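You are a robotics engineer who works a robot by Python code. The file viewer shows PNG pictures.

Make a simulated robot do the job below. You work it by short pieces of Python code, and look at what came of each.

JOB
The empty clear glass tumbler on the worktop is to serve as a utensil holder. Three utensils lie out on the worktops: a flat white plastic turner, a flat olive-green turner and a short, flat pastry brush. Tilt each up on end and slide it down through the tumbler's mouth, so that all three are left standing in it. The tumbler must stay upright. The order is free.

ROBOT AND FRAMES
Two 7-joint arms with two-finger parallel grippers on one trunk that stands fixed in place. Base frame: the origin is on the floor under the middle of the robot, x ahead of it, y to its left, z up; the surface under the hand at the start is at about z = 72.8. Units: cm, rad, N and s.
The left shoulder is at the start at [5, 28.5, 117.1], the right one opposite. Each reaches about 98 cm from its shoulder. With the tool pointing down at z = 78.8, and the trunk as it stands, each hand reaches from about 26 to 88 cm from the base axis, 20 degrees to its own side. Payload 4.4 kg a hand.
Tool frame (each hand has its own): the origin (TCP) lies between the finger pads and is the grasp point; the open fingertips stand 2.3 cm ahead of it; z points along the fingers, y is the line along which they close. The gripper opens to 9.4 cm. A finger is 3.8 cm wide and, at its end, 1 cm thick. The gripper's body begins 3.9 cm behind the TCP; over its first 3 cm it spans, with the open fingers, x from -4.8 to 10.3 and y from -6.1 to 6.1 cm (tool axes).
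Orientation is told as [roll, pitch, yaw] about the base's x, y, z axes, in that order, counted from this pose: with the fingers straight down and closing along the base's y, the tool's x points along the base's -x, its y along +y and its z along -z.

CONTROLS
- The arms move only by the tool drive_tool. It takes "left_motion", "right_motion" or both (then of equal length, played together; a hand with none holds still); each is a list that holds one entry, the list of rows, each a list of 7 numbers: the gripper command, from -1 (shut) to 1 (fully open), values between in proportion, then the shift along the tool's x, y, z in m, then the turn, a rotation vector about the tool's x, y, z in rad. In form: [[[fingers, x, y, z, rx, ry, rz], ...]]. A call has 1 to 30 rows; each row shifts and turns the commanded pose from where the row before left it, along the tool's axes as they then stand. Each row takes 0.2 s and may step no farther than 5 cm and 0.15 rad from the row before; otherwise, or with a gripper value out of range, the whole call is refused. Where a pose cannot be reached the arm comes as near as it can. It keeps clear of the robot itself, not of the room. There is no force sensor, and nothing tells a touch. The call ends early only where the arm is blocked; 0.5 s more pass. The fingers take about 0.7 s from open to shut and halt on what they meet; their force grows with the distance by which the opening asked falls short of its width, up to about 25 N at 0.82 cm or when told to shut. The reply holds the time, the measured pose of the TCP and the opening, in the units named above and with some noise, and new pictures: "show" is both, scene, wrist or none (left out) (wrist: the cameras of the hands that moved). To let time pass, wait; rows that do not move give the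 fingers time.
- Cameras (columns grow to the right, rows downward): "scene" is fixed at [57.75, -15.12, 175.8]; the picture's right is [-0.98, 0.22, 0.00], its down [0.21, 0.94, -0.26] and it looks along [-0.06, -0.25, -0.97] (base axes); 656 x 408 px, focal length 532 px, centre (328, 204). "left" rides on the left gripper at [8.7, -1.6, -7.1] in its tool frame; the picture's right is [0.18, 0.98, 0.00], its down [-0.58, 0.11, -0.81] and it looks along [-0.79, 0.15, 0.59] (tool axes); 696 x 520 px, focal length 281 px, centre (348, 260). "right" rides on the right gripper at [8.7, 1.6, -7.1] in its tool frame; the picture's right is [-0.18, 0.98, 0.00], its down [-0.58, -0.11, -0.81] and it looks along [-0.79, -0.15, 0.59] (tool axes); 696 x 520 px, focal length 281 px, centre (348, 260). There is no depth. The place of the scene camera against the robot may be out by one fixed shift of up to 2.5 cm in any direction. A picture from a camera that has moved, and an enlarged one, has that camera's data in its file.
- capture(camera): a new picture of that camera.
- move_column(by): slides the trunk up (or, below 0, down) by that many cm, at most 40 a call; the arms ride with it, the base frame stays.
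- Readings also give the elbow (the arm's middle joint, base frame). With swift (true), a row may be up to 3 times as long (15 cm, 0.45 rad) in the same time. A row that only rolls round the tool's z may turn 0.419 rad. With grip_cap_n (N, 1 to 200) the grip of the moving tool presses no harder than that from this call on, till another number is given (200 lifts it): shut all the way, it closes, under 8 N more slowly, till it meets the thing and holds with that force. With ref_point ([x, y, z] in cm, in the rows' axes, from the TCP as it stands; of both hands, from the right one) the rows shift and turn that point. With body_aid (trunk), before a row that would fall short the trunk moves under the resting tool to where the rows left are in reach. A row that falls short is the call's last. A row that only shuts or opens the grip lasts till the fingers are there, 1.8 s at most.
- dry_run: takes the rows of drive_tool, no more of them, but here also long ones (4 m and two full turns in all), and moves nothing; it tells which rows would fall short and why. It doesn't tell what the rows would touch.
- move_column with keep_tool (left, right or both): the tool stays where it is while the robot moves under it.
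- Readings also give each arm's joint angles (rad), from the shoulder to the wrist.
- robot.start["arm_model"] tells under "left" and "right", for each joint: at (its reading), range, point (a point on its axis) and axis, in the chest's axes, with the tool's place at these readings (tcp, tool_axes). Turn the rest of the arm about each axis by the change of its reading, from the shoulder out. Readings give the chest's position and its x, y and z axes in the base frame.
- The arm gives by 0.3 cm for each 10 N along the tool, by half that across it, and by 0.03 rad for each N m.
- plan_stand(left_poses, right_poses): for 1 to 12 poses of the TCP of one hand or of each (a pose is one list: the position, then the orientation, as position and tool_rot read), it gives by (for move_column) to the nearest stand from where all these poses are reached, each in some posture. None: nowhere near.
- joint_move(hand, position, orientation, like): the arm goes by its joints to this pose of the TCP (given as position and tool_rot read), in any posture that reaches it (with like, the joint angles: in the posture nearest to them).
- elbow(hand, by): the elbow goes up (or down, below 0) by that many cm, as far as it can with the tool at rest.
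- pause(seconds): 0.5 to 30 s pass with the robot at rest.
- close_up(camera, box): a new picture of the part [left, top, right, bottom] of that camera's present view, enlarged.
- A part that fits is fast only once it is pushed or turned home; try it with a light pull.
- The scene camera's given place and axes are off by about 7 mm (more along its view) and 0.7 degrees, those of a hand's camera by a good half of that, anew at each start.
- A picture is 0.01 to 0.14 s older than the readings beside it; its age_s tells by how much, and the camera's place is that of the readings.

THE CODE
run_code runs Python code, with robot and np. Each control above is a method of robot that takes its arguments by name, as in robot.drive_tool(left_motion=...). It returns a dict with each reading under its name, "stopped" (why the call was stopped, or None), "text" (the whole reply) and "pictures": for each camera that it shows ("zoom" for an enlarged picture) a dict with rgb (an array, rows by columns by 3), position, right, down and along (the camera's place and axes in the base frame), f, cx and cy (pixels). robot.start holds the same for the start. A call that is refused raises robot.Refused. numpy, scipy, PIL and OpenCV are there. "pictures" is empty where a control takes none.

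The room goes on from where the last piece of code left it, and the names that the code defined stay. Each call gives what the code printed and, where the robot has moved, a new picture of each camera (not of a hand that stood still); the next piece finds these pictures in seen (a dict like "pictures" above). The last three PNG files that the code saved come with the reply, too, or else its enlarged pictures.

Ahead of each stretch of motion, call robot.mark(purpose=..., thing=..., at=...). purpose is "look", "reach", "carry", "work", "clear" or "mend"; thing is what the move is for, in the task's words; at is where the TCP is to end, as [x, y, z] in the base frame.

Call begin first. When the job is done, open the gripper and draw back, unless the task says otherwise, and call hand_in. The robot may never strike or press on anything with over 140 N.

Request:
begin()

```text
The code runs in /workdir/runs/start0.
time_s: 0.0
left_position: [50.59, -7.17, 114.26]
left_tool_rot: [0.0, 0.0, 0.002]
left_finger_gap: 9.42
left_joint angles: [1.468, 0.054, -1.129, 1.62, 1.482, -2.011, 1.525]
left_elbow: [46.97, 29.31, 113.7]
right_position: [40.16, -46.32, 108.45]
right_tool_rot: [0.001, 0.0, -0.001]
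right_finger_gap: 9.36
right_joint angles: [-0.019, 1.909, 0.051, 2.218, 1.861, -1.393, 0.634]
right_elbow: [7.38, -68.13, 131.19]
trunk travel left (down, up): [-25.0, 31.3]
chest position: [-0.07, 0.07, 117.13]
chest axes: [[1.0, 0.0002, 0.0], [-0.0002, 1.0, 0.0], [0.0, 0.0, 1.0]]
at 0 s; pictures: scene, right, left
```

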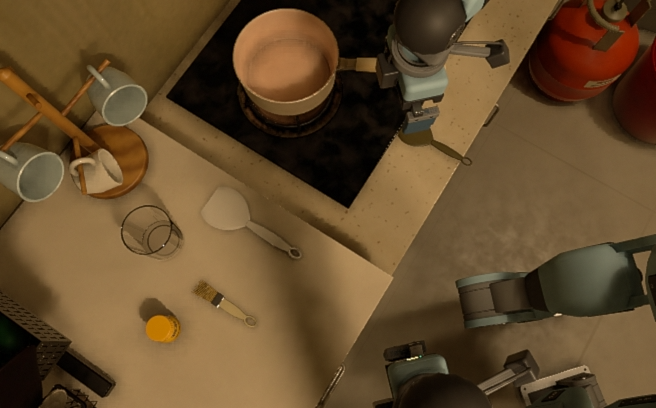

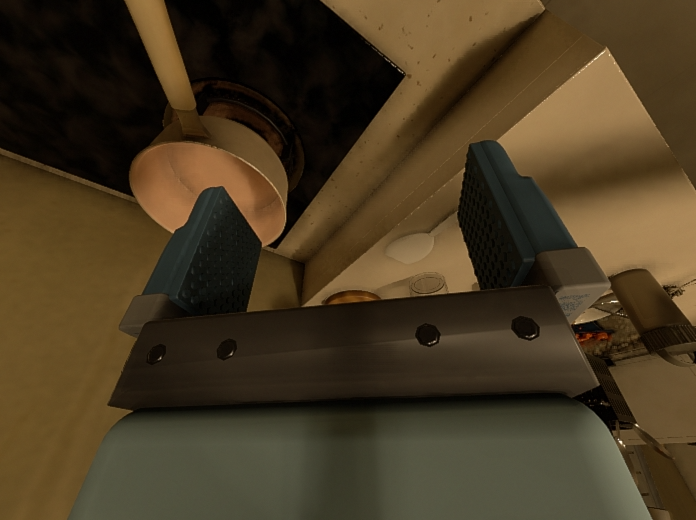

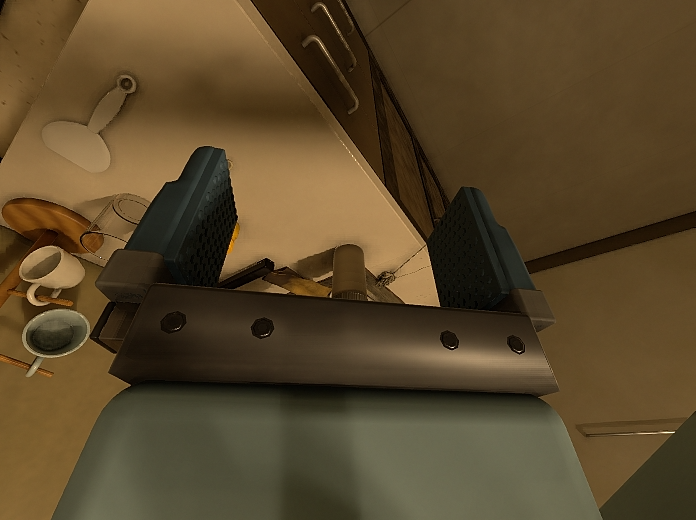

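```python
import numpy as np, json
from PIL import Image
print(robot.start.keys())
for k,v in robot.start.items():
    if k not in ('pictures','text'): print(k, v)
for c,p in robot.start['pictures'].items():
    print(c,{k:(v if k!='rgb' else v.shape) for k,v in p.items()})
r=robot.close_up(camera='scene',box=[100,170,320,350])
print(r.keys())
p=r['pictures']['zoom']; print({k:(v if k!='rgb' else v.shape) for k,v in p.items()})
Z1=p
Z2=robot.close_up(camera='scene',box=[370,90,500,190])['pictures']['zoom']
Z3=robot.close_up(camera='left',box=[0,40,260,300])['pictures']['zoom']
```

```text
dict_keys(['stopped', 'text', 'time_s', 'left_position', 'left_tool_rot', 'left_finger_gap', 'left_joint angles', 'left_elbow', 'right_position', 'right_tool_rot', 'right_finger_gap', 'right_joint angles', 'right_elbow', 'trunk travel left (down, up)', 'chest position', 'chest axes', 'pictures', 'arm_model'])
stopped None
time_s 0.0
left_position [50.59, -7.17, 114.26]
left_tool_rot [0.0, 0.0, 0.002]
left_finger_gap 9.42
left_joint angles [1.468, 0.054, -1.129, 1.62, 1.482, -2.011, 1.525]
left_elbow [46.97, 29.31, 113.7]
right_position [40.16, -46.32, 108.45]
right_tool_rot [0.001, 0.0, -0.001]
right_finger_gap 9.36
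right_joint angles [-0.019, 1.909, 0.051, 2.218, 1.861, -1.393, 0.634]
right_elbow [7.38, -68.13, 131.19]
trunk travel left (down, up) [-25.0, 31.3]
chest position [-0.07, 0.07, 117.13]
chest axes [[1.0, 0.0002, 0.0], [-0.0002, 1.0, 0.0], [0.0, 0.0, 1.0]]
arm_model {'left': {'at': [1.46817, 0.05376, -1.1287, 1.62001, 1.48109, -2.0101, 1.52472], 'range': [[-1.15192, 2.96706], [-0.40143, 2.56563], [-2.56563, 2.56563], [0.03491, 2.51327], [-2.86234, 2.86234], [-2.00713, 2.00713], [-3.00197, 3.00197]], 'point': [[5.0, 20.94, 0.0], [5.0, 28.5, 0.0], [17.52, 29.18, -1.29], [46.9, 28.95, -3.45], [49.45, 17.4, 1.83], [50.63, -7.19, 13.39], [50.62, -7.19, 7.89]], 'axis': [[0.0, -1.0, 0.0], [0.1024, 0.0, 0.9947], [-0.9933, -0.0538, 0.1022], [-0.0697, -0.4272, -0.9015], [-0.0432, 0.9041, -0.4251], [-0.9989, -0.0476, 0.0003], [0.0003, -0.0002, 1.0]], 'slides': [False, False, False, False, False, False, False], 'tcp': [50.62, -7.19, -2.81], 'tool_axes': [[-1.0, -0.0015, 0.0003], [-0.0015, 1.0, 0.0002], [-0.0003, 0.0002, -1.0]]}, 'right': {'at': [-0.01955, 1.90922, 0.05096, 2.21849, 1.86122, -1.39242, 0.63338], 'range': [[-1.15192, 2.96706], [-0.40143, 2.56563], [-2.56563, 2.56563], [0.03491, 2.51327], [-2.86234, 2.86234], [-2.00713, 2.00713], [-3.00197, 3.00197]], 'point': [[5.0, -20.94, 0.0], [5.0, -28.5, 0.0], [5.08, -40.39, 4.18], [7.27, -68.09, 14.0], [18.64, -62.11, 12.29], [40.21, -46.27, 7.46], [40.21, -46.27, 1.96]], 'axis': [[0.0, -1.0, 0.0], [-0.9998, 0.0, 0.0195], [0.0065, -0.9433, 0.3319], [-0.0326, 0.3315, 0.9429], [0.7932, 0.5826, -0.1774], [0.592, -0.806, 0.0001], [0.0001, 0.0, -1.0]], 'slides': [False, False, False, False, False, False, False], 'tcp': [40.22, -46.27, -8.74], 'tool_axes': [[-1.0, -0.0001, -0.0001], [-0.0001, 1.0, 0.0], [0.0001, 0.0, -1.0]]}}
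scene {'position': array([ 57.75, -15.12, 175.8 ]), 'right': array([-0.9756,  0.2196,  0.    ]), 'down': array([ 0.2122,  0.9428, -0.2571]), 'along': array([-0.0565, -0.2509, -0.9664]), 'f': 532.1, 'cx': 328.0, 'cy': 204.0, 'age_s': 0.108, 'rgb': (408, 656, 3)}
right {'position': array([ 31.47, -44.61, 115.35]), 'right': array([ 1.842e-01,  9.829e-01, -2.000e-04]), 'down': array([ 0.5812, -0.1088,  0.8064]), 'along': array([ 0.7926, -0.1486, -0.5913]), 'f': 280.6, 'cx': 348.0, 'cy': 260.0, 'age_s': 0.106, 'rgb': (520, 696, 3)}
left {'position': array([ 41.93,  -8.8 , 121.28]), 'right': array([-1.859e-01,  9.826e-01,  7.000e-04]), 'down': array([0.5813, 0.1094, 0.8063]), 'along': array([ 0.7922,  0.1503, -0.5915]), 'f': 280.6, 'cx': 348.0, 'cy': 260.0, 'age_s': 0.108, 'rgb': (520, 696, 3)}
dict_keys(['stopped', 'text', '2.27 times; it has an f, cx and cy of its own', 'pictures'])
{'position': array([ 57.75, -15.12, 175.8 ]), 'right': array([-0.9756,  0.2196,  0.    ]), 'down': array([ 0.2122,  0.9428, -0.2571]), 'along': array([-0.0565, -0.2509, -0.9664]), 'f': 1206.0, 'cx': 595.5, 'cy': 77.1, 'age_s': 0.108, 'rgb': (408, 656, 3)}
at 0 s; pictures: 002_zoom.png, 003_zoom.png, 004_zoom.png
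```

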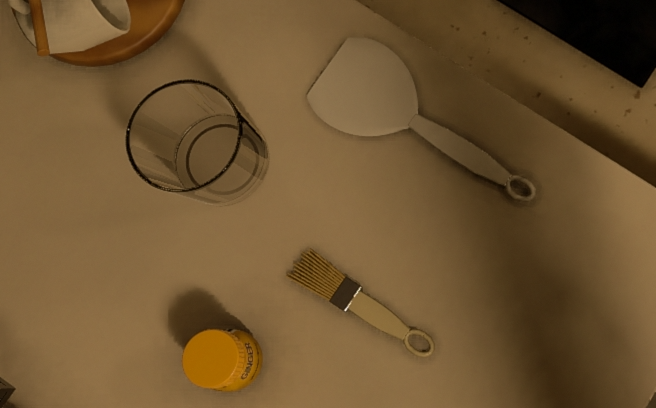

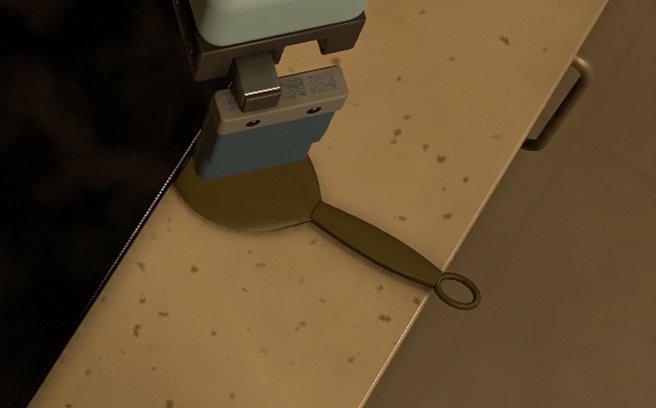

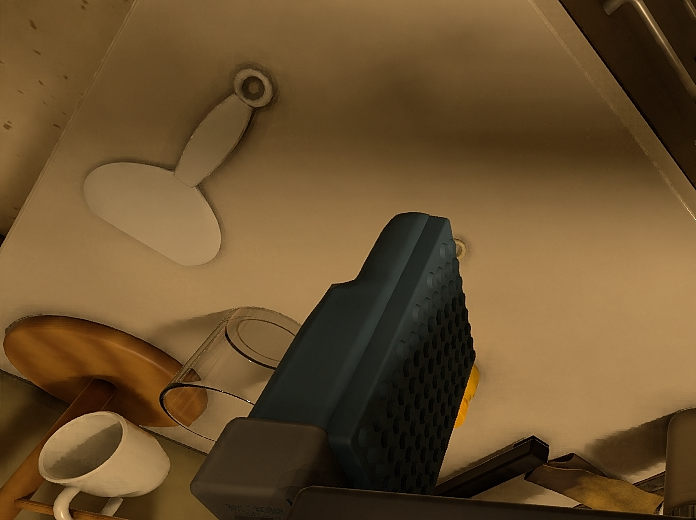

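```python
def ray(p,u,v):
    d=np.array(p['along'])+(u-p['cx'])/p['f']*np.array(p['right'])+(v-p['cy'])/p['f']*np.array(p['down'])
    return np.array(p['position'],float), d/np.linalg.norm(d)
def onz(p,u,v,z):
    o,d=ray(p,u,v); return o+d*(z-o[2])/d[2]
def tri(*obs):
    A=np.zeros((3,3));b=np.zeros(3);rs=[]
    for p,u,v in obs:
        o,d=ray(p,u,v);M=np.eye(3)-np.outer(d,d);A+=M;b+=M@o;rs.append((o,M))
    x=np.linalg.solve(A,b)
    return x.round(2),[round(float(np.linalg.norm(M@(x-o))),2) for o,M in rs]
def proj(p,X):
    d=np.array(X,float)-np.array(p['position']);z=d@np.array(p['along'])
    return np.array([p['cx']+p['f']*(d@np.array(p['right']))/z,p['cy']+p['f']*(d@np.array(p['down']))/z])
S0=robot.start['pictures']['scene'];L0=robot.start['pictures']['left'];R0=robot.start['pictures']['right']
print('white ring',tri((Z1,520,187),(Z3,253,87)))
print('white neck',tri((Z1,414,122),(Z3,184,179)))
print('brush ring',tri((Z1,419,342),(Z3,455,249)))
print('corner plain',tri((S0,392,276),(R0,607,48)))
print('hob corner',tri((S0,349,208),(R0,406,75)))
Z4=robot.close_up(camera='right',box=[300,200,500,350])['pictures']['zoom']
Z5=robot.close_up(camera='scene',box=[105,190,215,270])['pictures']['zoom']
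Z6=robot.close_up(camera='left',box=[60,170,200,275])['pictures']['zoom']
```

```text
white ring (array([ 60.07, -31.12,  86.24]), [0.23, 0.23])
white neck (array([ 66.88, -37.82,  86.24]), [0.18, 0.18])
brush ring (array([ 69.52, -21.64,  85.74]), [0.18, 0.18])
corner plain (array([ 44.57, -23.79,  85.52]), [0.12, 0.12])
hob corner (array([ 47.95, -39.91,  73.91]), [0.05, 0.05])
at 0 s; pictures: 005_zoom.png, 006_zoom.png, 007_zoom.png
```

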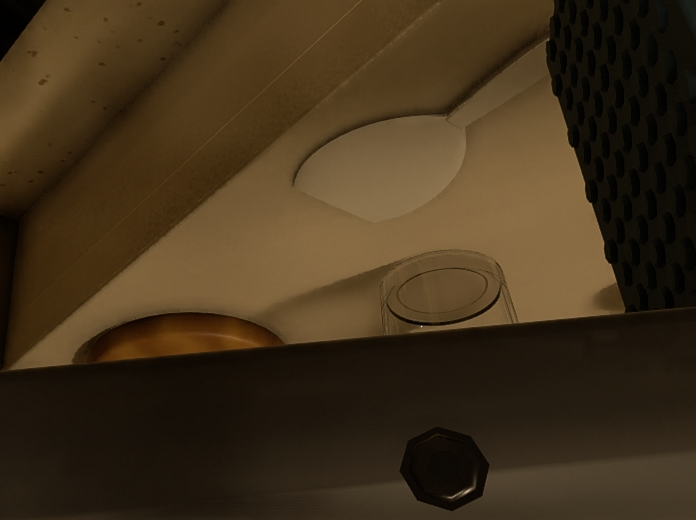

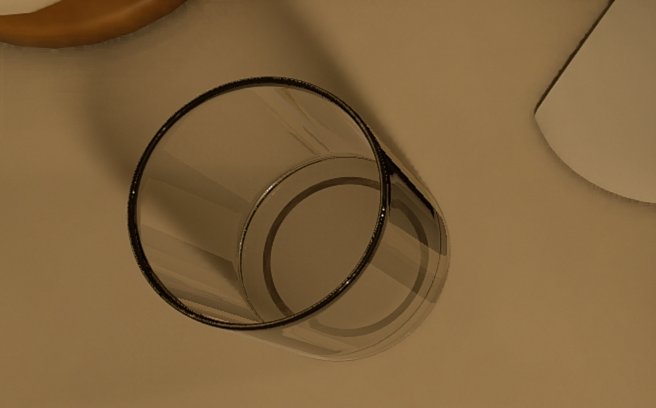

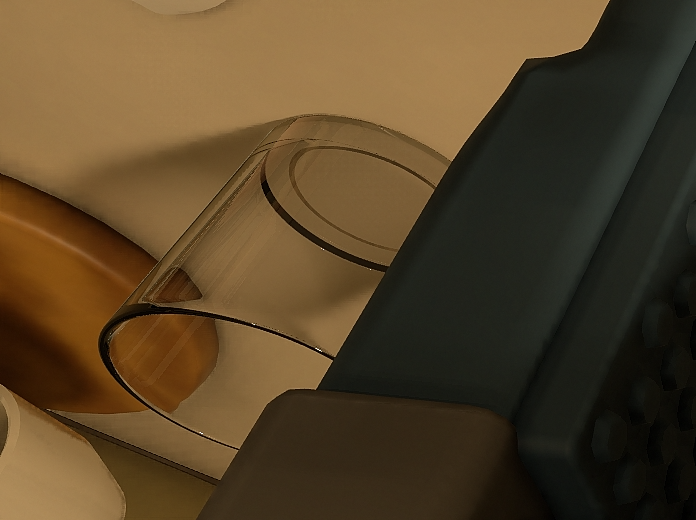

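```python
print('neck LR',tri((Z4,455,120),(Z3,184,179)))
print('neck SR',tri((Z4,455,120),(Z1,414,122)))
print('c1 SR',tri((Z4,293,185),(Z1,347,38)))
print('c2 SR',tri((Z4,377,222),(Z1,306,96)))
Z7=robot.close_up(camera='left',box=[30,60,150,190])['pictures']['zoom']
Z8=robot.close_up(camera='scene',box=[195,180,310,270])['pictures']['zoom']
Z9=robot.close_up(camera='scene',box=[180,270,270,335])['pictures']['zoom']
```

```text
neck LR (array([ 67.1 , -37.89,  85.79]), [0.18, 0.18])
neck SR (array([ 66.76, -37.96,  85.89]), [0.09, 0.09])
c1 SR (array([ 70.66, -45.7 ,  85.63]), [0.16, 0.16])
c2 SR (array([ 74.46, -41.68,  85.82]), [0.22, 0.22])
at 0 s; pictures: 008_zoom.png, 009_zoom.png, 010_zoom.png
```

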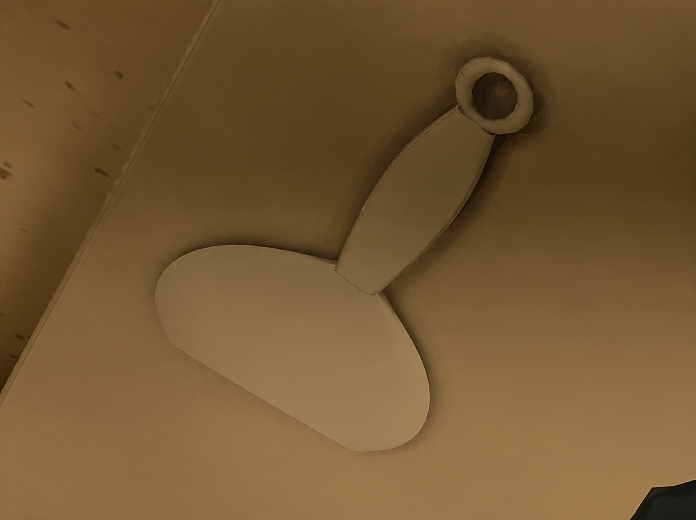

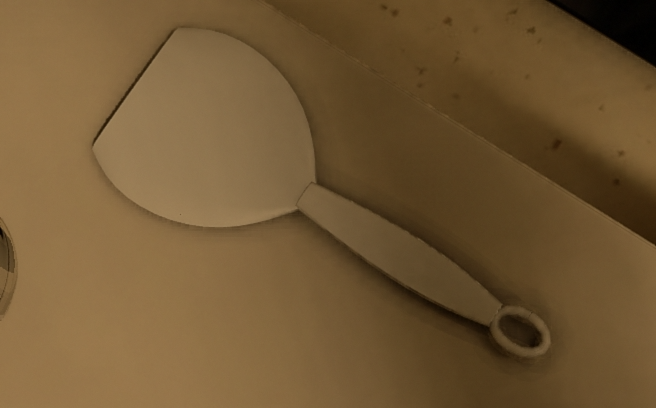

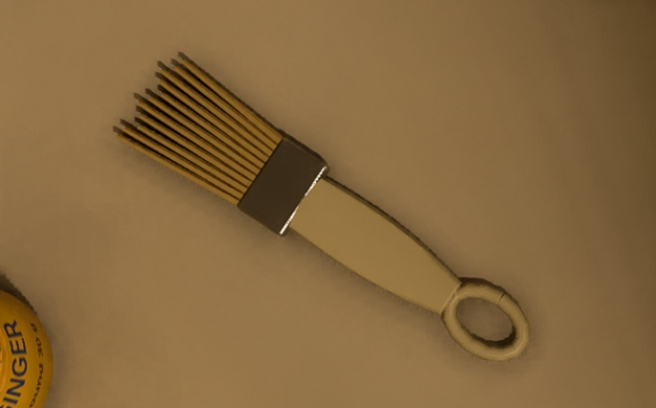

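```python
np.set_printoptions(precision=2,suppress=True)
print('white:')
for n,a,b in [('ring',(520,331),(494,95)),('c1',(177,28),(172,343)),('c2',(93,147),(357,450)),('neckA',(315,183),(335,268)),('neckB',(297,207),(373,294)),('hA',(503,304),(459,107)),('hB',(489,326),(495,135))]:
    print(n,tri((Z8,*a),(Z7,*b)))
for n,a in dict(tipmid=(135,87),ring=(520,331),end=(548,347),neck=(306,195),w1=(283,77),w2=(181,224),hw1=(430,243),hw2=(408,285)).items(): print(n,onz(Z8,*a,86))
print('brush')
for n,a in dict(t1=(180,54),t2=(114,130),f1=(284,138),f2=(238,204),f3=(327,168),f4=(281,235),hw1=(400,222),hw2=(370,283),h=(452,297),ring=(486,320),end=(524,343)).items(): print(n,onz(Z9,*a,86))
print('olive')
for n,a in dict(neck=(316,212),h=(440,281),ring=(458,290),end=(479,301),w2=(240,231),tip=(175,183),hw1=(385,232),hw2=(372,260),w1=(310,158)).items(): print(n,onz(Z2,*a,73.5))
from scipy.optimize import least_squares
def fitcircle(obs,x0,fixz=None):
    def res(x):
        z=x[2] if fixz is None else fixz
        out=[]
        for p,pts in obs:
            th=np.linspace(0,2*np.pi,720)
            C=np.array([proj(p,[x[0]+x[3]*np.cos(t),x[1]+x[3]*np.sin(t),z]) for t in th])
            for q in pts:
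                dd=np.linalg.norm(C-np.array(q),axis=1);i=dd.argmin()
                tg=C[(i+1)%719]-C[i-1];nn=np.array([tg[1],-tg[0]])/np.linalg.norm(tg)
                out.append((np.array(q)-C[i])@nn/p['f']*500)
        return np.array(out)
    s=least_squares(res,x0,diff_step=1e-4);return s.x,np.abs(s.fun).max()
rimS=[(131,215),(150,150),(200,98),(270,79),(330,95),(370,135),(387,195),(375,245),(335,297),(250,327),(190,312),(148,270)]
rimL=[(103,345),(112,320),(150,309),(200,313),(260,328),(325,353),(120,380),(170,418),(230,448)]
print('rim',fitcircle([(Z5,rimS),(Z6,rimL)],[82,-36,95,4]))
```

```text
white:
ring (array([ 60.04, -31.02,  86.38]), [0.21, 0.21])
c1 (array([ 70.72, -45.59,  85.96]), [0.33, 0.33])
c2 (array([ 74.59, -41.7 ,  85.85]), [0.2, 0.2])
neckA (array([ 66.52, -38.28,  86.34]), [0.25, 0.25])
neckB (array([ 67.33, -37.55,  86.29]), [0.2, 0.2])
hA (array([ 60.48, -32.11,  86.48]), [0.25, 0.25])
hB (array([ 61.14, -31.42,  86.46]), [0.23, 0.23])
tipmid [ 72.48 -43.82  86.  ]
ring [ 59.91 -31.24  86.  ]
end [ 59.01 -30.42  86.  ]
neck [ 66.81 -38.17  86.  ]
w1 [ 66.83 -42.96  86.  ]
w2 [ 71.66 -38.1   86.  ]
hw1 [ 62.56 -35.29  86.  ]
hw2 [ 63.68 -33.89  86.  ]
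brush
t1 [ 76.14 -30.43  86.  ]
t2 [ 78.19 -28.82  86.  ]
f1 [ 73.8  -27.62  86.  ]
f2 [ 75.28 -26.17  86.  ]
f3 [ 72.82 -26.58  86.  ]
f4 [ 74.3  -25.12  86.  ]
hw1 [ 71.17 -24.76  86.  ]
hw2 [ 72.22 -23.38  86.  ]
h [ 70.18 -22.55  86.  ]
ring [ 69.41 -21.77  86.  ]
end [ 68.55 -20.97  86.  ]
olive
neck [ 28.03 -49.85  73.5 ]
h [ 22.98 -44.94  73.5 ]
ring [ 22.24 -44.29  73.5 ]
end [ 21.39 -43.5   73.5 ]
w2 [ 32.02 -49.7   73.5 ]
tip [ 34.56 -52.92  73.5 ]
hw1 [ 24.94 -48.05  73.5 ]
hw2 [ 25.98 -46.76  73.5 ]
w1 [ 27.54 -52.73  73.5 ]
rim (array([ 81.65, -38.22,  94.52,   3.77]), np.float64(2.327901530395885))
at 0 s; pictures: none, as the robot has not moved
```

```python
import cv2
def up(p,name,k=2,gain=1.6):
    im=np.clip((p['rgb']/255.)**0.85*gain,0,1)*255
    im=cv2.resize(im.astype(np.uint8),None,fx=k,fy=k,interpolation=cv2.INTER_CUBIC)
    Image.fromarray(im).save(name)
G1=robot.close_up(camera='scene',box=[110,197,200,267])['pictures']['zoom']
G2=robot.close_up(camera='left',box=[65,180,181,267])['pictures']['zoom']
G3=robot.close_up(camera='right',box=[370,235,486,322])['pictures']['zoom']
up(G1,'g1.png');up(G2,'g2.png');up(G3,'g3.png')
```

```text
at 0 s; pictures: g1.png, g2.png, g3.png
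```

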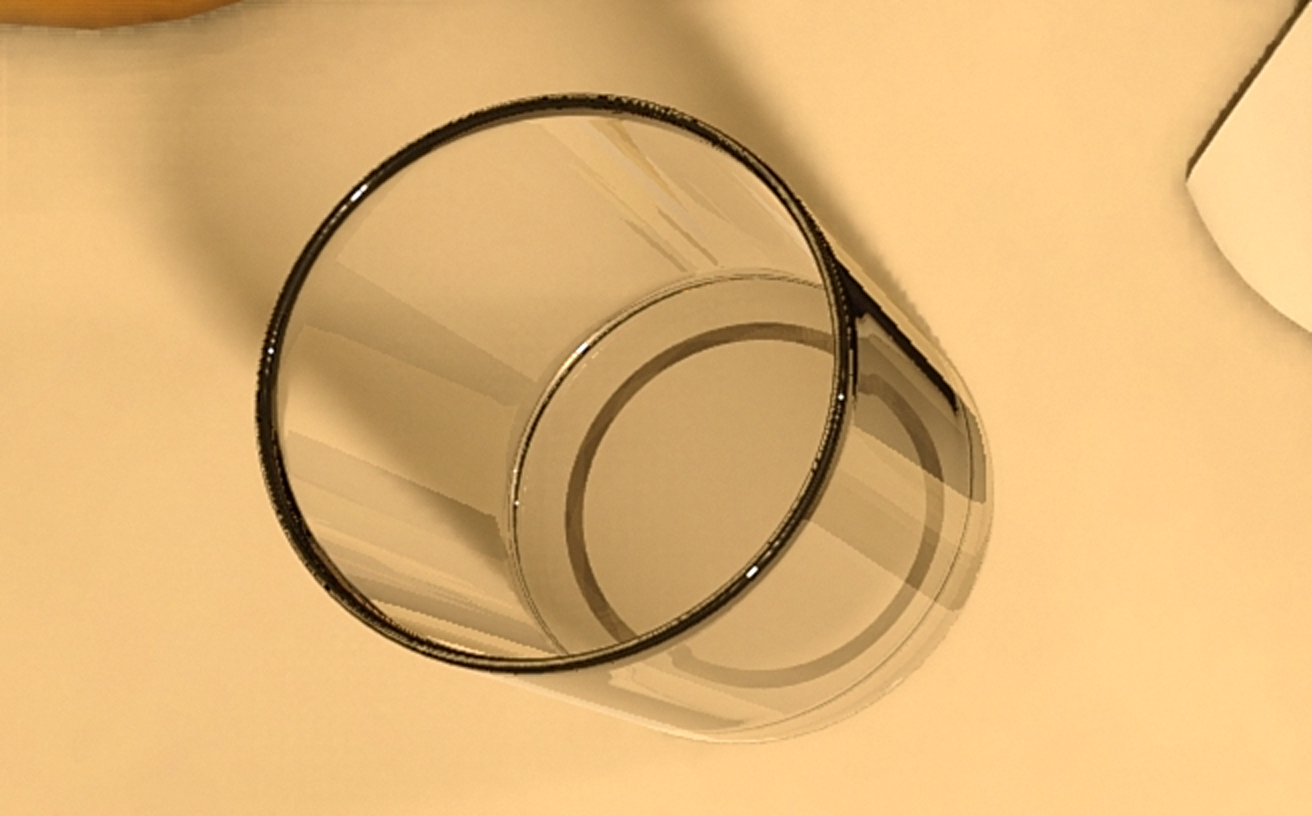

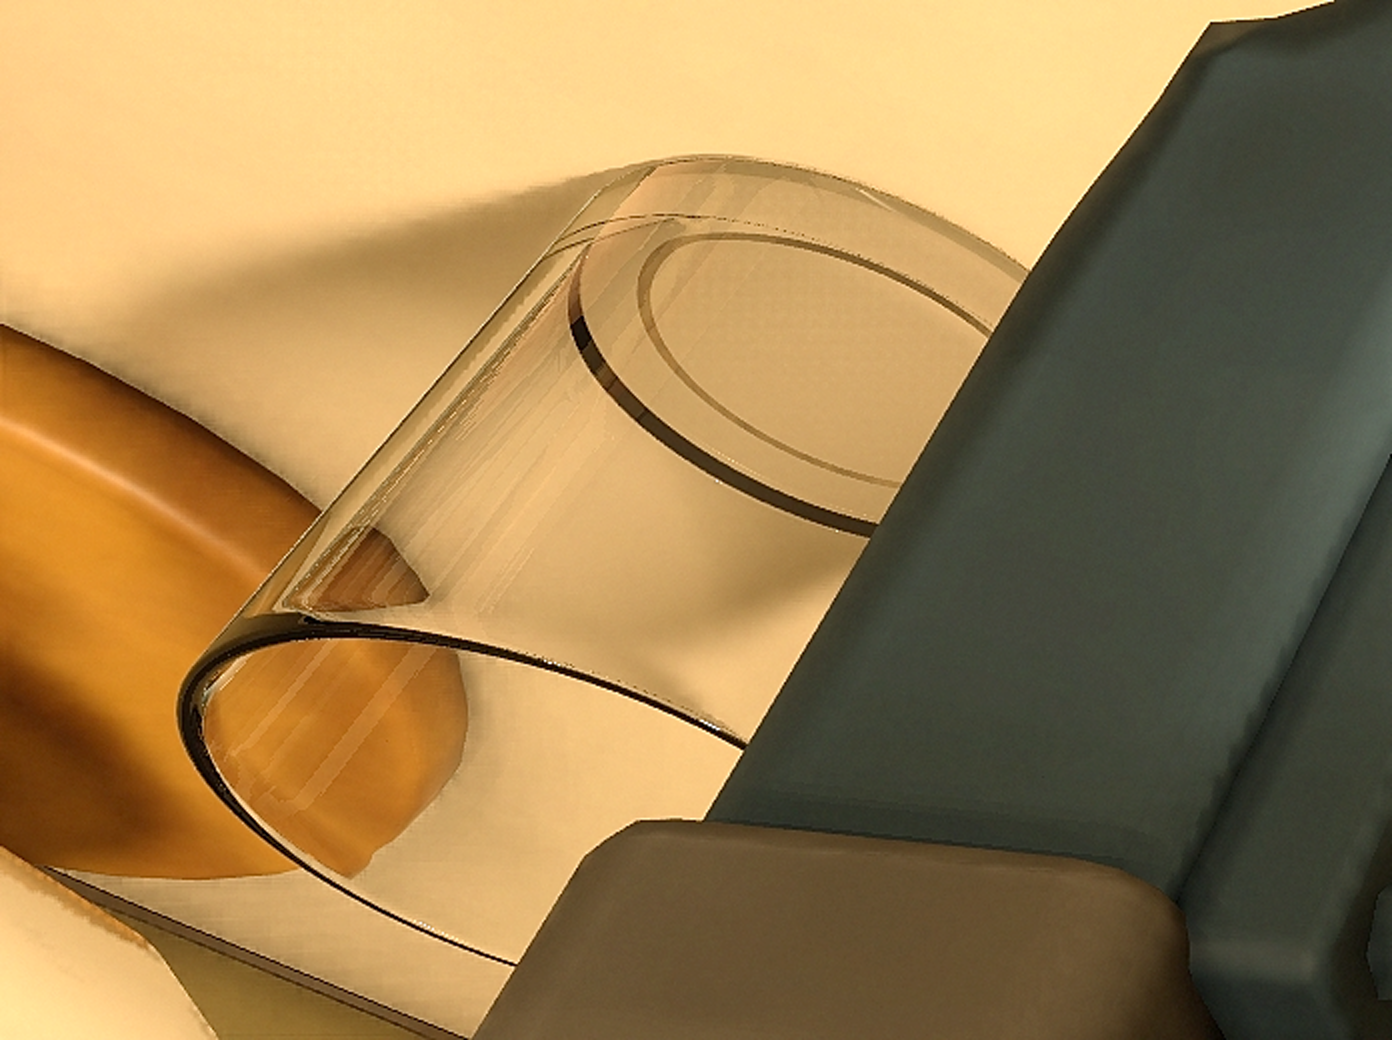

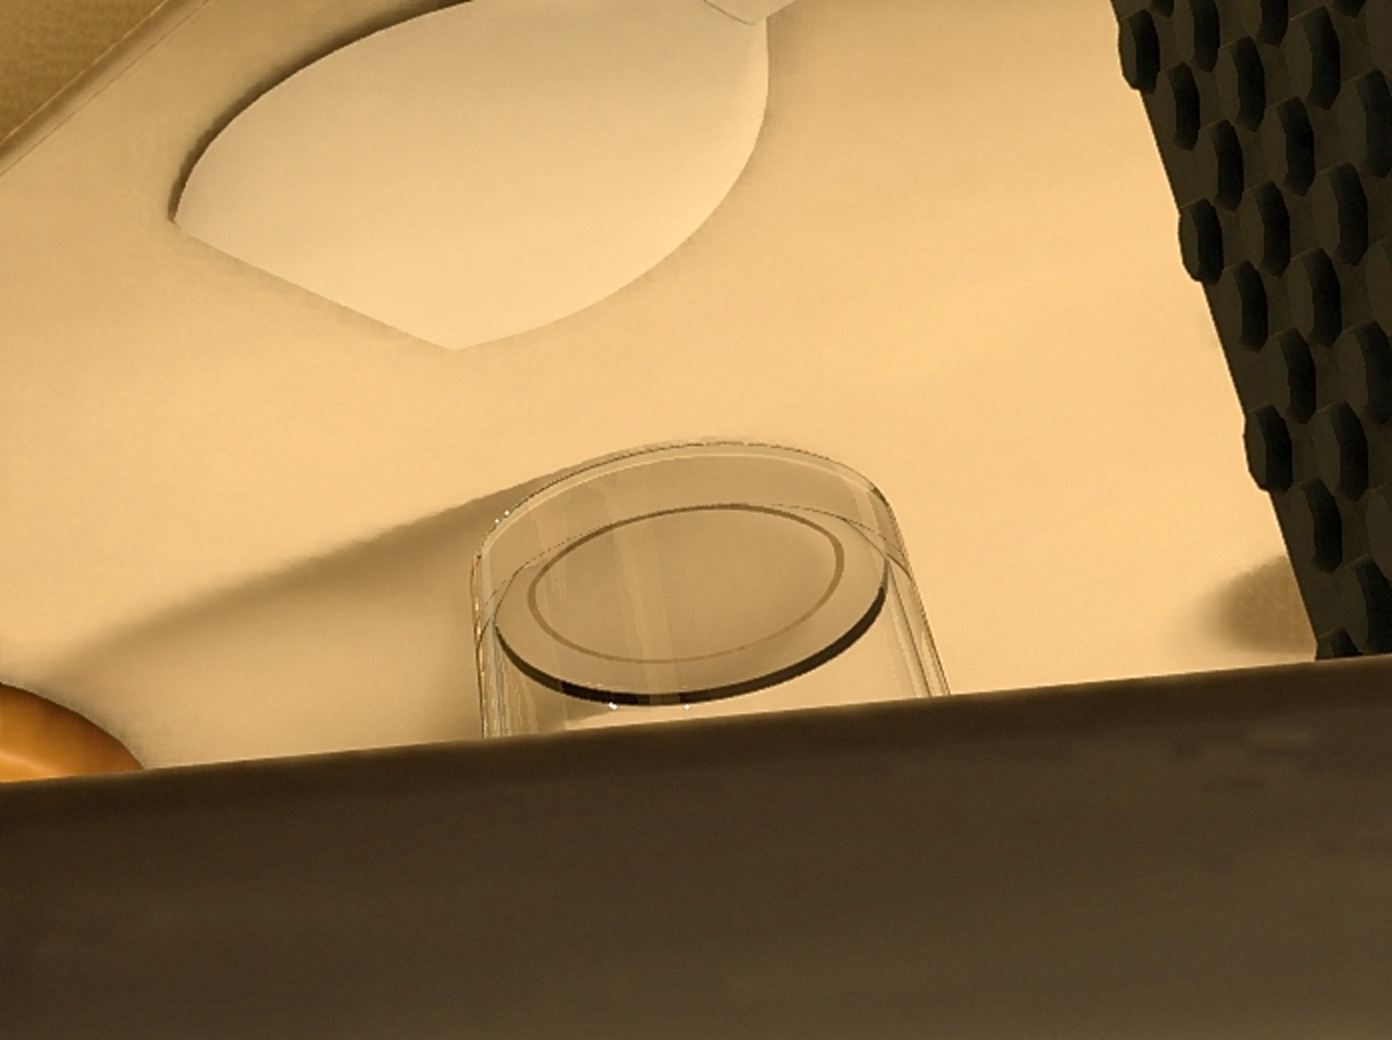

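```python
def h(pts): return [((u+.5)/2-.5,(v+.5)/2-.5) for u,v in pts]
rimS=h([(265,400),(272,350),(300,270),(358,192),(430,137),(500,110),(580,101),(660,113),(720,141),(780,190),(825,260),(845,340),(842,400),(822,470),(790,530),(752,572),(690,620),(620,652),(530,666),(450,655),(380,622),(320,570),(280,490)])
rimL=h([(188,710),(205,670),(250,640),(330,630),(420,637),(520,656),(620,689),(740,743),(205,770),(260,832),(350,895),(430,932),(510,963)])
def ell(x,z,n=1440):
    t=np.linspace(0,2*np.pi,n,endpoint=False);c,s=np.cos(x[4]),np.sin(x[4])
    a=x[2]*np.cos(t);b=x[3]*np.sin(t)
    return np.c_[x[0]+c*a-s*b,x[1]+s*a+c*b,np.full(n,z)]
def projN(p,X):
    d=np.array(X,float)-np.array(p['position']);z=d@np.array(p['along'])
    return np.c_[p['cx']+p['f']*(d@np.array(p['right']))/z,p['cy']+p['f']*(d@np.array(p['down']))/z]
def fitell(obs,x0,z=None):
    def res(x):
        out=[]
        for p,pts in obs:
            C=projN(p,ell(x,x[5] if z is None else z));n=len(C)
            for q in pts:
                i=np.linalg.norm(C-np.array(q),axis=1).argmin()
                tg=C[(i+1)%n]-C[i-1];nn=np.array([tg[1],-tg[0]])/np.linalg.norm(tg)
                out.append((np.array(q)-C[i])@nn/p['f']*500)
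        return np.array(out)
    s=least_squares(res,x0,x_scale=1,diff_step=None);return s.x,np.abs(s.fun).max()
print('rim',fitell([(G1,rimS),(G2,rimL)],[81.6,-38,4,3.5,2.3,94.5]))
for z in (94,95,96): print(z,fitell([(G1,rimS)],[81.6,-38,4,3.5,2.3],z), fitell([(G2,rimL)],[81.6,-38,4,3.5,2.3],z))
inS=h([(574,520),(590,445),(640,378),(700,342),(770,331),(830,342),(905,400),(935,490),(915,575),(860,642),(800,672),(740,680),(680,665),(610,615),(583,570)])
inL=h([(645,295),(660,255),(740,236),(820,246),(900,276),(990,332),(665,355),(720,412),(800,458),(895,484)])
inR=h([(533,600),(560,550),(630,518),(710,506),(790,515),(838,555),(815,605),(740,648),(660,661),(590,652),(545,628)])
print('inner ring',fitell([(G1,inS),(G2,inL),(G3,inR)],[81.6,-38,3,2.5,2.3,86]))
print('inner ring LR',fitell([(G2,inL),(G3,inR)],[81.6,-38,3,2.5,2.3,86]))
fS=h([(516,503),(530,425),(583,348),(660,295),(750,275),(820,285),(965,420),(972,490),(945,590),(880,670),(800,718),(560,650),(525,575)])
print('floor',fitell([(G1,fS)],[81.6,-38,3,2.5,2.3],86.5))
oS=h([(993,480),(985,550),(960,615),(900,683),(830,725),(750,742),(700,738),(980,420)])
print('outer base',fitell([(G1,oS)],[81.6,-38,3.3,2.8,2.3],85.6))
```

```text
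rim (array([ 81.67, -38.29,   3.87,   3.67,   2.49,  94.52]), np.float64(2.021875161117546))
94 (array([ 81.73, -38.57,   3.9 ,   3.88,   2.14]), np.float64(0.14925008713623936)) (array([ 82.58, -38.71,   3.95,   3.86,   2.83]), np.float64(0.4692845558266092))
95 (array([ 81.44, -38.28,   3.85,   3.83,   2.13]), np.float64(0.1494134873766518)) (array([ 81.09, -37.61,   3.81,   3.71,   2.83]), np.float64(0.470027679526721))
96 (array([ 81.14, -37.99,   3.81,   3.78,   2.12]), np.float64(0.14947967607052903)) (array([ 79.6 , -36.51,   3.66,   3.57,   2.83]), np.float64(0.4695247961323267))
inner ring (array([ 81.48, -38.09,   2.55,   2.42,   2.43,  86.22]), np.float64(2.175355608531053))
inner ring LR (array([ 81.57, -38.03,   2.5 ,   2.44,   2.14,  86.18]), np.float64(1.1387169026890365))
floor (array([ 81.48, -38.35,   3.38,   3.33,   1.95]), np.float64(0.23794323463648878))
outer base (array([ 81.44, -38.29,   3.34,   3.42,   2.37]), np.float64(0.07650171463929019))
at 0 s; pictures: none, as the robot has not moved
```

```python
from scipy.spatial.transform import Rotation as Rot, Slerp
M1=robot.close_up(camera='scene',box=[0,50,200,230])['pictures']['zoom']
M2=robot.close_up(camera='left',box=[0,190,200,390])['pictures']['zoom']
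up(M1,'m1.png');up(M2,'m2.png')
RR0=np.diag([-1.,1,-1])
def rpy2R(r): return Rot.from_euler('xyz',r).as_matrix()@RR0
def R2rpy(R): return Rot.from_matrix(R@RR0.T).as_euler('xyz')
AM=robot.start['arm_model']['right']
CH=np.array(robot.start['chest position'])
def fk(q,ch=None):
    ch=CH if ch is None else ch
    R=np.eye(3);t=np.zeros(3);pts=[]
    for i in range(7):
        a=np.array(AM['axis'][i]);a/=np.linalg.norm(a);p=np.array(AM['point'][i])
        pts.append(R@p+t+ch)
        Ri=Rot.from_rotvec(a*(q[i]-AM['at'][i])).as_matrix()
        t=R@(p-Ri@p)+t;R=R@Ri
    return R@np.array(AM['tcp'])+t+ch,R@np.array(AM['tool_axes']).T,np.array(pts)
LO,HI=np.array(AM['range']).T
def ik(P,R,q0,w=0.05):
    q0=np.clip(q0,LO+1e-3,HI-1e-3)
    def res(q):
        p,r,_=fk(q);return np.r_[p-P,30*Rot.from_matrix(r.T@R).as_rotvec(),w*(q-q0)]
    s=least_squares(res,q0,bounds=(LO,HI));return s.x,np.linalg.norm(s.fun[:6])
print(fk(robot.start['right_joint angles'])[0])
# blade outline
W=robot.close_up(camera='scene',box=[195,178,265,238])['pictures']['zoom'];up(W,'w.png')
```

```text
[ 40.16 -46.22 108.41]
at 0 s; pictures: m1.png, m2.png, w.png
```

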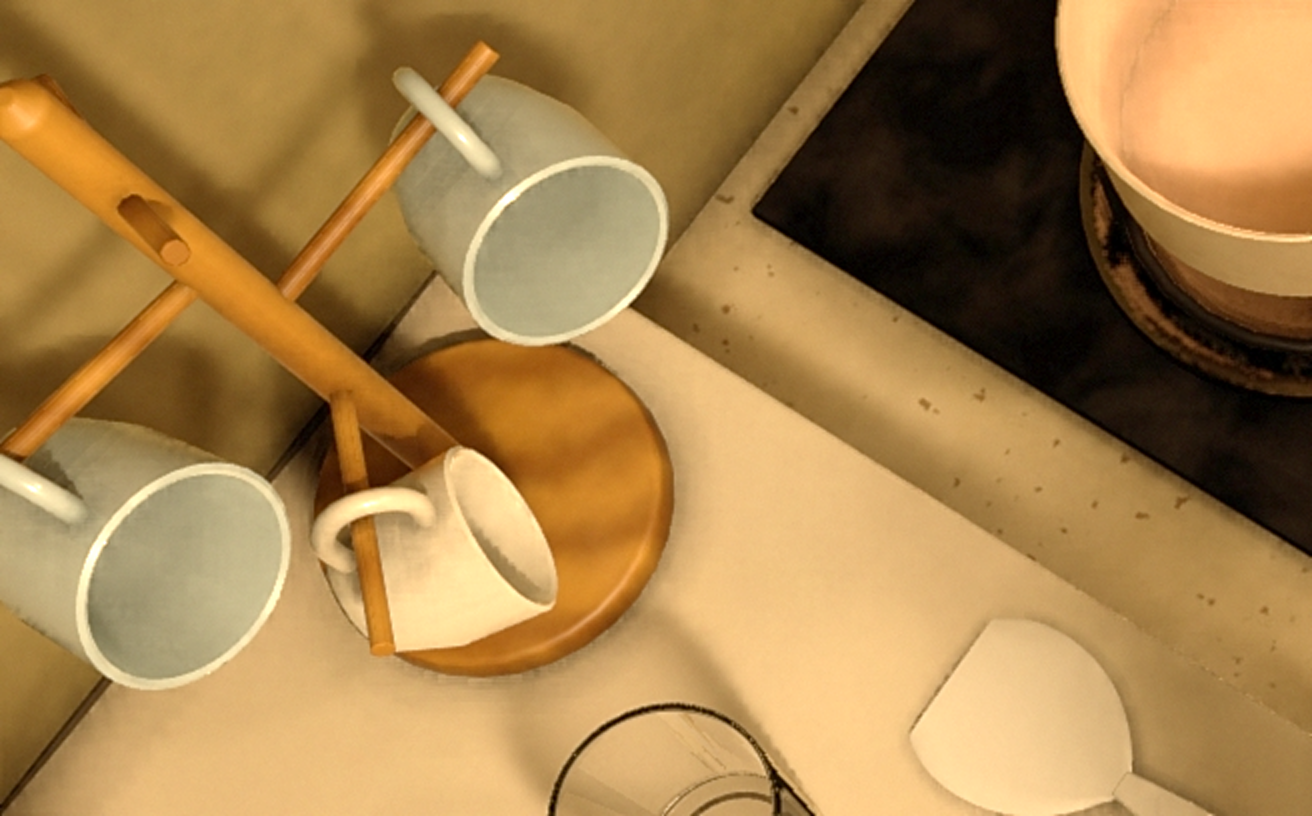

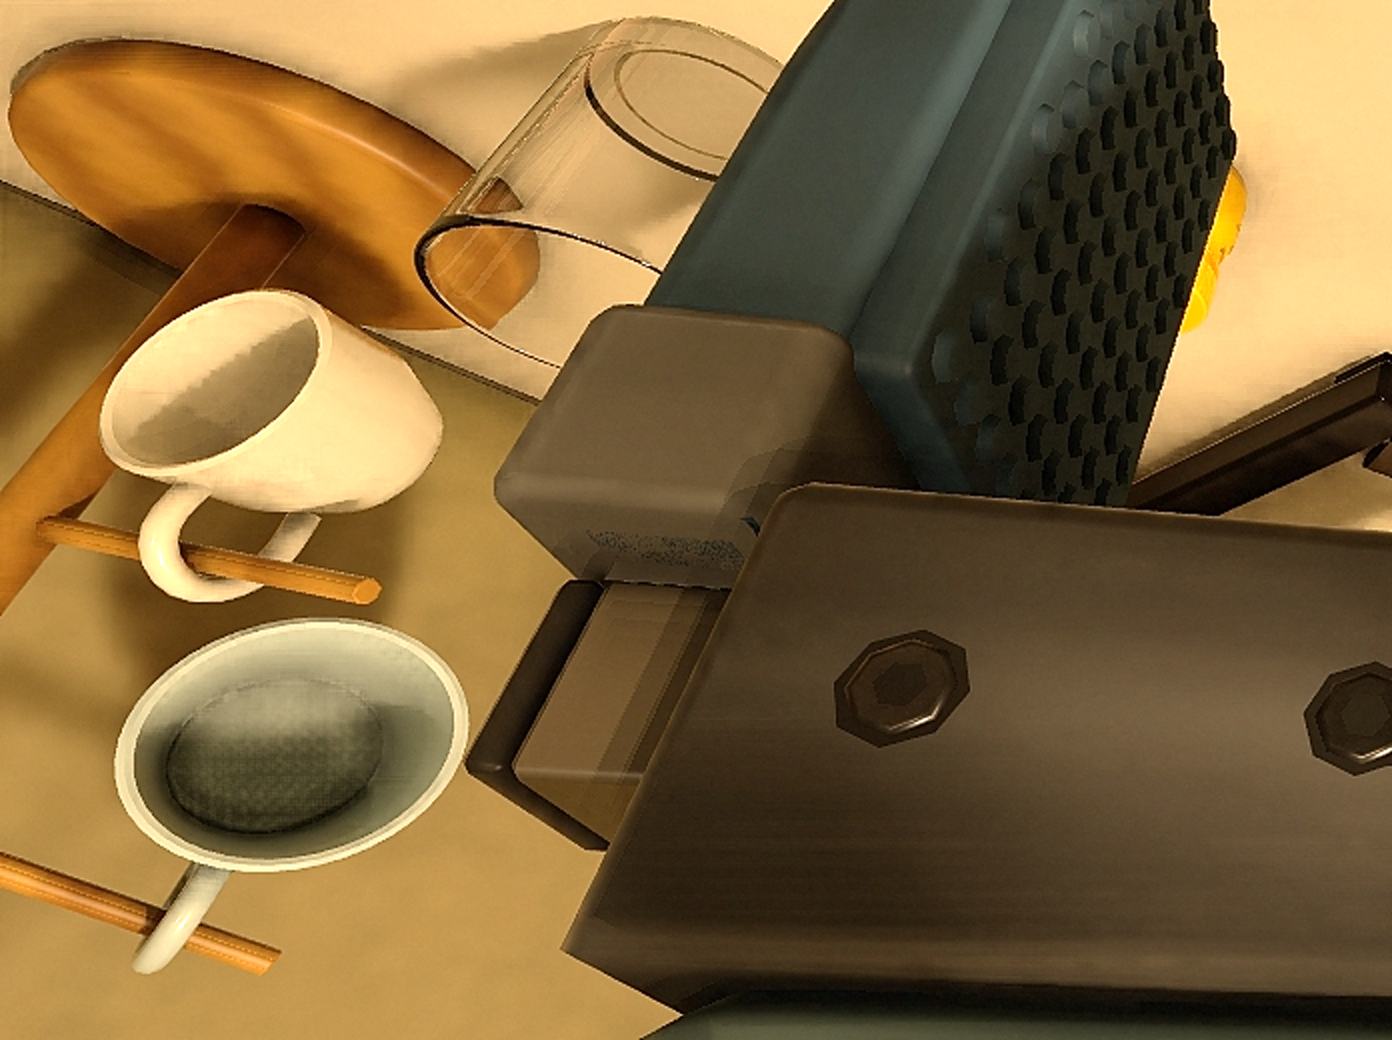

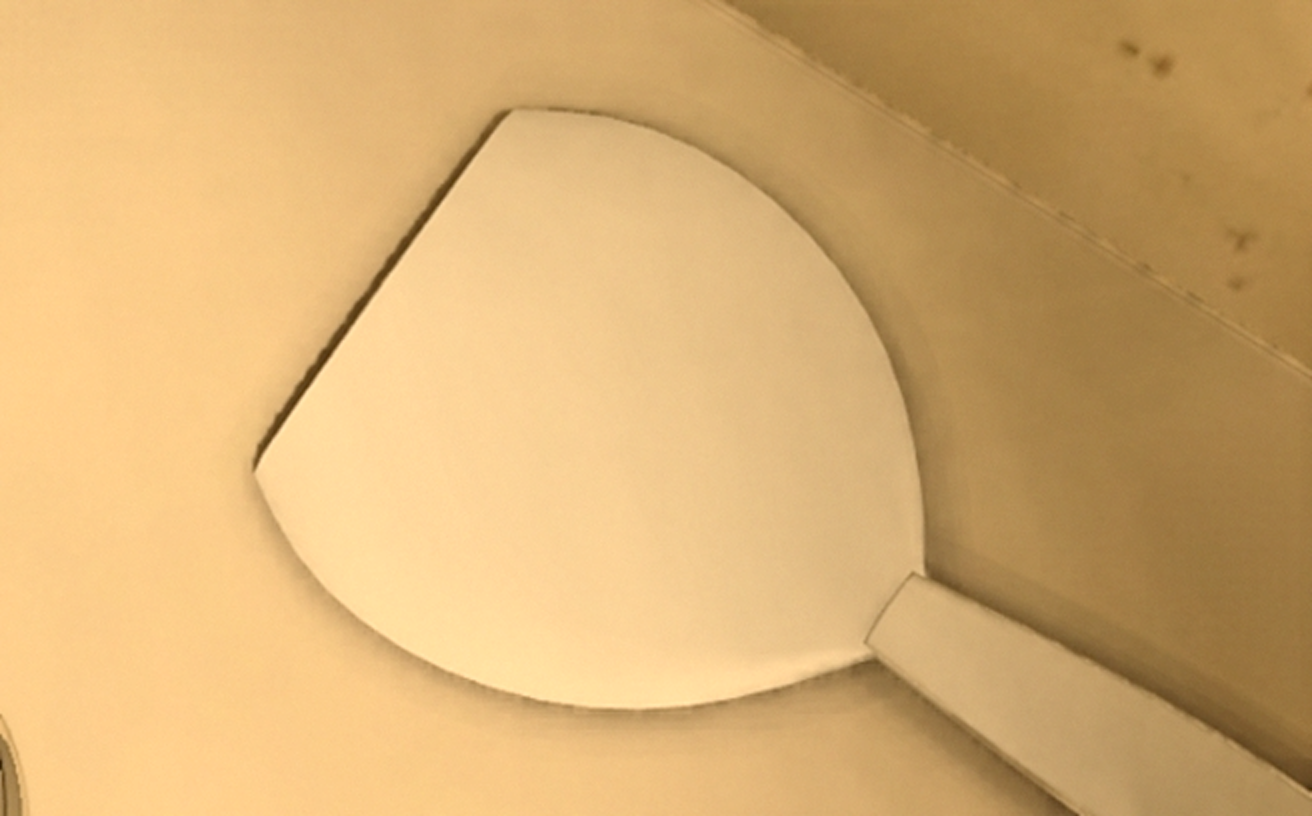

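```python
def t2(a,pa,b,pb): return tri((a,*h([pa])[0]),(b,*h([pb])[0]))
print('peg tip',t2(M1,(382,650),M2,(367,590)))
print('peg root',t2(M1,(342,398),M2,(45,527)))
print('white mug mouth',t2(M1,(500,528),M2,(217,385)))
print('white mug handle root',t2(M1,(425,518),M2,(192,487)))
print('blue mug mouth',t2(M1,(185,575),M2,(292,745)))
print('blue mug handle root',t2(M1,(75,515),M2,(212,872)))
for z in (97,99,101): print('white mug bottom edge',z,onz(M1,*h([(395,652)])[0],z),onz(M1,*h([(552,605)])[0],z))
print('jar top',onz(S0,160,328,93),onz(S0,160,328,90),'base',onz(S0,168,326,85.5))
a0=np.array([1,-1,0])/2**.5;b0=np.array([1,1,0])/2**.5
o=onz(W,*h([(383,290)])[0],86)
for q in [(512,110),(580,112),(660,131),(740,171),(810,235),(870,320),(905,400),(922,500),(924,570),(254,470),(290,545),(350,612),(430,664),(520,696),(620,709),(720,700),(800,678),(876,658)]:
    X=onz(W,*h([q])[0],86)-o;print(q,round(-X@a0,2),round(X@b0,2))
print('pot',tri((S0,286,55),(R0,208,195)), 'pot handle root',tri((S0,340,64),(R0,183,108)))
```

```text
peg tip (array([ 87.9 , -43.75, 101.08]), [0.21, 0.21])
peg root (array([ 88.96, -53.64,  99.4 ]), [0.17, 0.17])
white mug mouth (array([ 85.53, -49.2 ,  95.96]), [0.28, 0.28])
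white mug handle root (array([ 86.95, -49.03,  98.69]), [0.18, 0.18])
blue mug mouth (array([ 92.26, -46.31, 104.36]), [0.15, 0.15])
blue mug handle root (array([ 93.66, -47.37, 107.8 ]), [0.19, 0.19])
white mug bottom edge 97 [ 89.   -45.33  97.  ] [ 83.59 -45.83  97.  ]
white mug bottom edge 99 [ 88.21 -44.57  99.  ] [ 82.94 -45.05  99.  ]
white mug bottom edge 101 [ 87.41 -43.8  101.  ] [ 82.28 -44.27 101.  ]
jar top [ 82.03 -23.23  93.  ] [ 82.91 -23.52  90.  ] base [ 82.89 -23.99  85.5 ]
(512, 110) 0.0 -2.86
(580, 112) 0.76 -3.31
(660, 131) 1.79 -3.66
(740, 171) 2.97 -3.77
(810, 235) 4.23 -3.54
(870, 320) 5.53 -3.02
(905, 400) 6.51 -2.39
(922, 500) 7.44 -1.41
(924, 570) 7.98 -0.67
(254, 470) -0.0 2.83
(290, 545) 0.96 3.38
(350, 612) 2.12 3.69
(430, 664) 3.37 3.69
(520, 696) 4.58 3.42
(620, 709) 5.75 2.88
(720, 700) 6.75 2.11
(800, 678) 7.45 1.33
(876, 658) 8.12 0.6
pot (array([ 53.84, -69.1 ,  84.66]), [0.22, 0.22]) pot handle root (array([ 43.68, -66.84,  81.39]), [0.15, 0.15])
at 0 s; pictures: none, as the robot has not moved
```

```python
from scipy.interpolate import PchipInterpolator
ST={'P':np.array(robot.start['right_position']),'R':rpy2R(robot.start['right_tool_rot']),'g':1.0,'q':np.array(robot.start['right_joint angles'])}
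def gap2g(w): return float(np.clip(2*w/9.4-1,-1,1))
def Rdown(yaw): return rpy2R([0,0,np.radians(yaw)])
def Rins(hdir,lean,roll=0):
    # tool pitched so that the held utensil (tool -x = up along it) leans 'lean' deg from upright toward hdir
    return Rot.from_euler('z',np.radians(hdir)).as_matrix()@Rot.from_euler('y',-np.radians(90-lean)).as_matrix()@RR0@Rot.from_euler('z',np.radians(roll)).as_matrix()
def path(keys,v=4.0,w=0.13,start=None,ease=2.5):
    s=start or ST
    Ps=[s['P']]+[np.array(k[0],float) for k in keys];Rs=[s['R']]+[k[1] for k in keys];gs=[s['g']]+[k[2] for k in keys]
    vs=[k[3] if len(k)>3 else v for k in keys]
    d=[max(np.linalg.norm(Ps[i+1]-Ps[i])/vs[i],Rot.from_matrix(Rs[i].T@Rs[i+1]).magnitude()/w,0.3) for i in range(len(keys))]
    t=np.r_[0,np.cumsum(d)]
    fP=PchipInterpolator(t,np.array(Ps));fR=PchipInterpolator(t,np.array([Rot.from_matrix(Rs[0].T@R).as_rotvec() for R in Rs]))
    n=max(2,int(np.ceil(t[-1]+ease*0.8)))
    while True:
        k=np.arange(n)+.5;sp=np.minimum(1,np.minimum(k,n-k)/ease+.12);tt=np.r_[0,np.cumsum(sp)]/sp.sum()*t[-1]
        P=fP(tt);R=[Rs[0]@Rot.from_rotvec(r).as_matrix() for r in fR(tt)];g=np.interp(tt,t,gs)
        rows=[[float(g[i+1]),*(R[i].T@(P[i+1]-P[i])/100),*Rot.from_matrix(R[i].T@R[i+1]).as_rotvec()] for i in range(n)]
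        a=np.array(rows)
        if np.linalg.norm(a[:,1:4],axis=1).max()<0.0495 and np.linalg.norm(a[:,4:],axis=1).max()<0.148: break
        n+=1
    return [[float(x) for x in r] for r in rows],P,R
def upd(r,g=None):
    ST['P']=np.array(r['right_position']);ST['R']=rpy2R(r['right_tool_rot']);ST['q']=np.array(r['right_joint angles'])
    if g is not None: ST['g']=g
    print('stopped',r['stopped'],'t',r['time_s'],'P',r['right_position'],'rot',r['right_tool_rot'],'gap',r['right_finger_gap'],'q',r['right_joint angles'],'elbow',r['right_elbow'],'chest',r.get('chest position'))
def go(keys,extra=[],**kw):
    dk={k:kw.pop(k) for k in ('grip_cap_n',) if k in kw}
    rows,P,R=path(keys,**kw);rows+=extra
    for i in range(0,len(rows),30):
        r=robot.drive_tool(right_motion=[rows[i:i+30]],**dk)
        if r['stopped']: print(r['text']);break
    upd(r,rows[-1][0]);print('rows',len(rows),'err',ST['P']-P[-1],np.round(Rot.from_matrix(R[-1].T@ST['R']).as_rotvec(),3))
    return r
def dry(keys,**kw):
    rows,P,R=path(keys,**kw);print(len(rows),robot.dry_run(right_motion=[rows[:30]])['text']);return rows,P,R
q=ST['q']
for n,P,R in [('white',[65.3,-36.5,87.8],Rdown(-45)),('ins',[80,-38.6,96],Rins(20,25)),('olive',[27,-49,75.1],Rdown(-45)),('brush',[73.9,-26.3,87.8],Rdown(-45))]:
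    q,e=ik(np.array(P),R,q);print(n,q,round(e,3),fk(q)[2][[3,5]].ravel())
print(Rins(20,25))
_=dry([([65.3,-36.5,96],Rdown(-45),0),([65.3,-36.5,87.8],Rdown(-45),0)])
```

```text
white [-1.15  2.57  0.51  1.52  2.11 -0.84  1.32] 0.008 [ 38.31 -50.49 130.08  65.29 -36.5  104.  ]
ins [-1.14  2.57  0.35  1.42  2.16  0.36  0.1 ] 0.0 [ 38.02 -50.73 130.4   66.2  -43.62 102.84]
olive [-1.14  2.57 -0.36  2.23  2.8   0.32  0.45] 0.0 [ 37.43 -51.89 129.86  26.99 -48.99  91.3 ]
brush [-1.15  2.57  0.67  1.53  2.02 -0.86  1.44] 9.38 [ 38.37 -50.26 130.31  66.26 -31.45 108.58]
[[-0.4  -0.34  0.85]
 [-0.14  0.94  0.31]
 [-0.91  0.   -0.42]]
13 every row is in reach
at 0 s; pictures: scene
```

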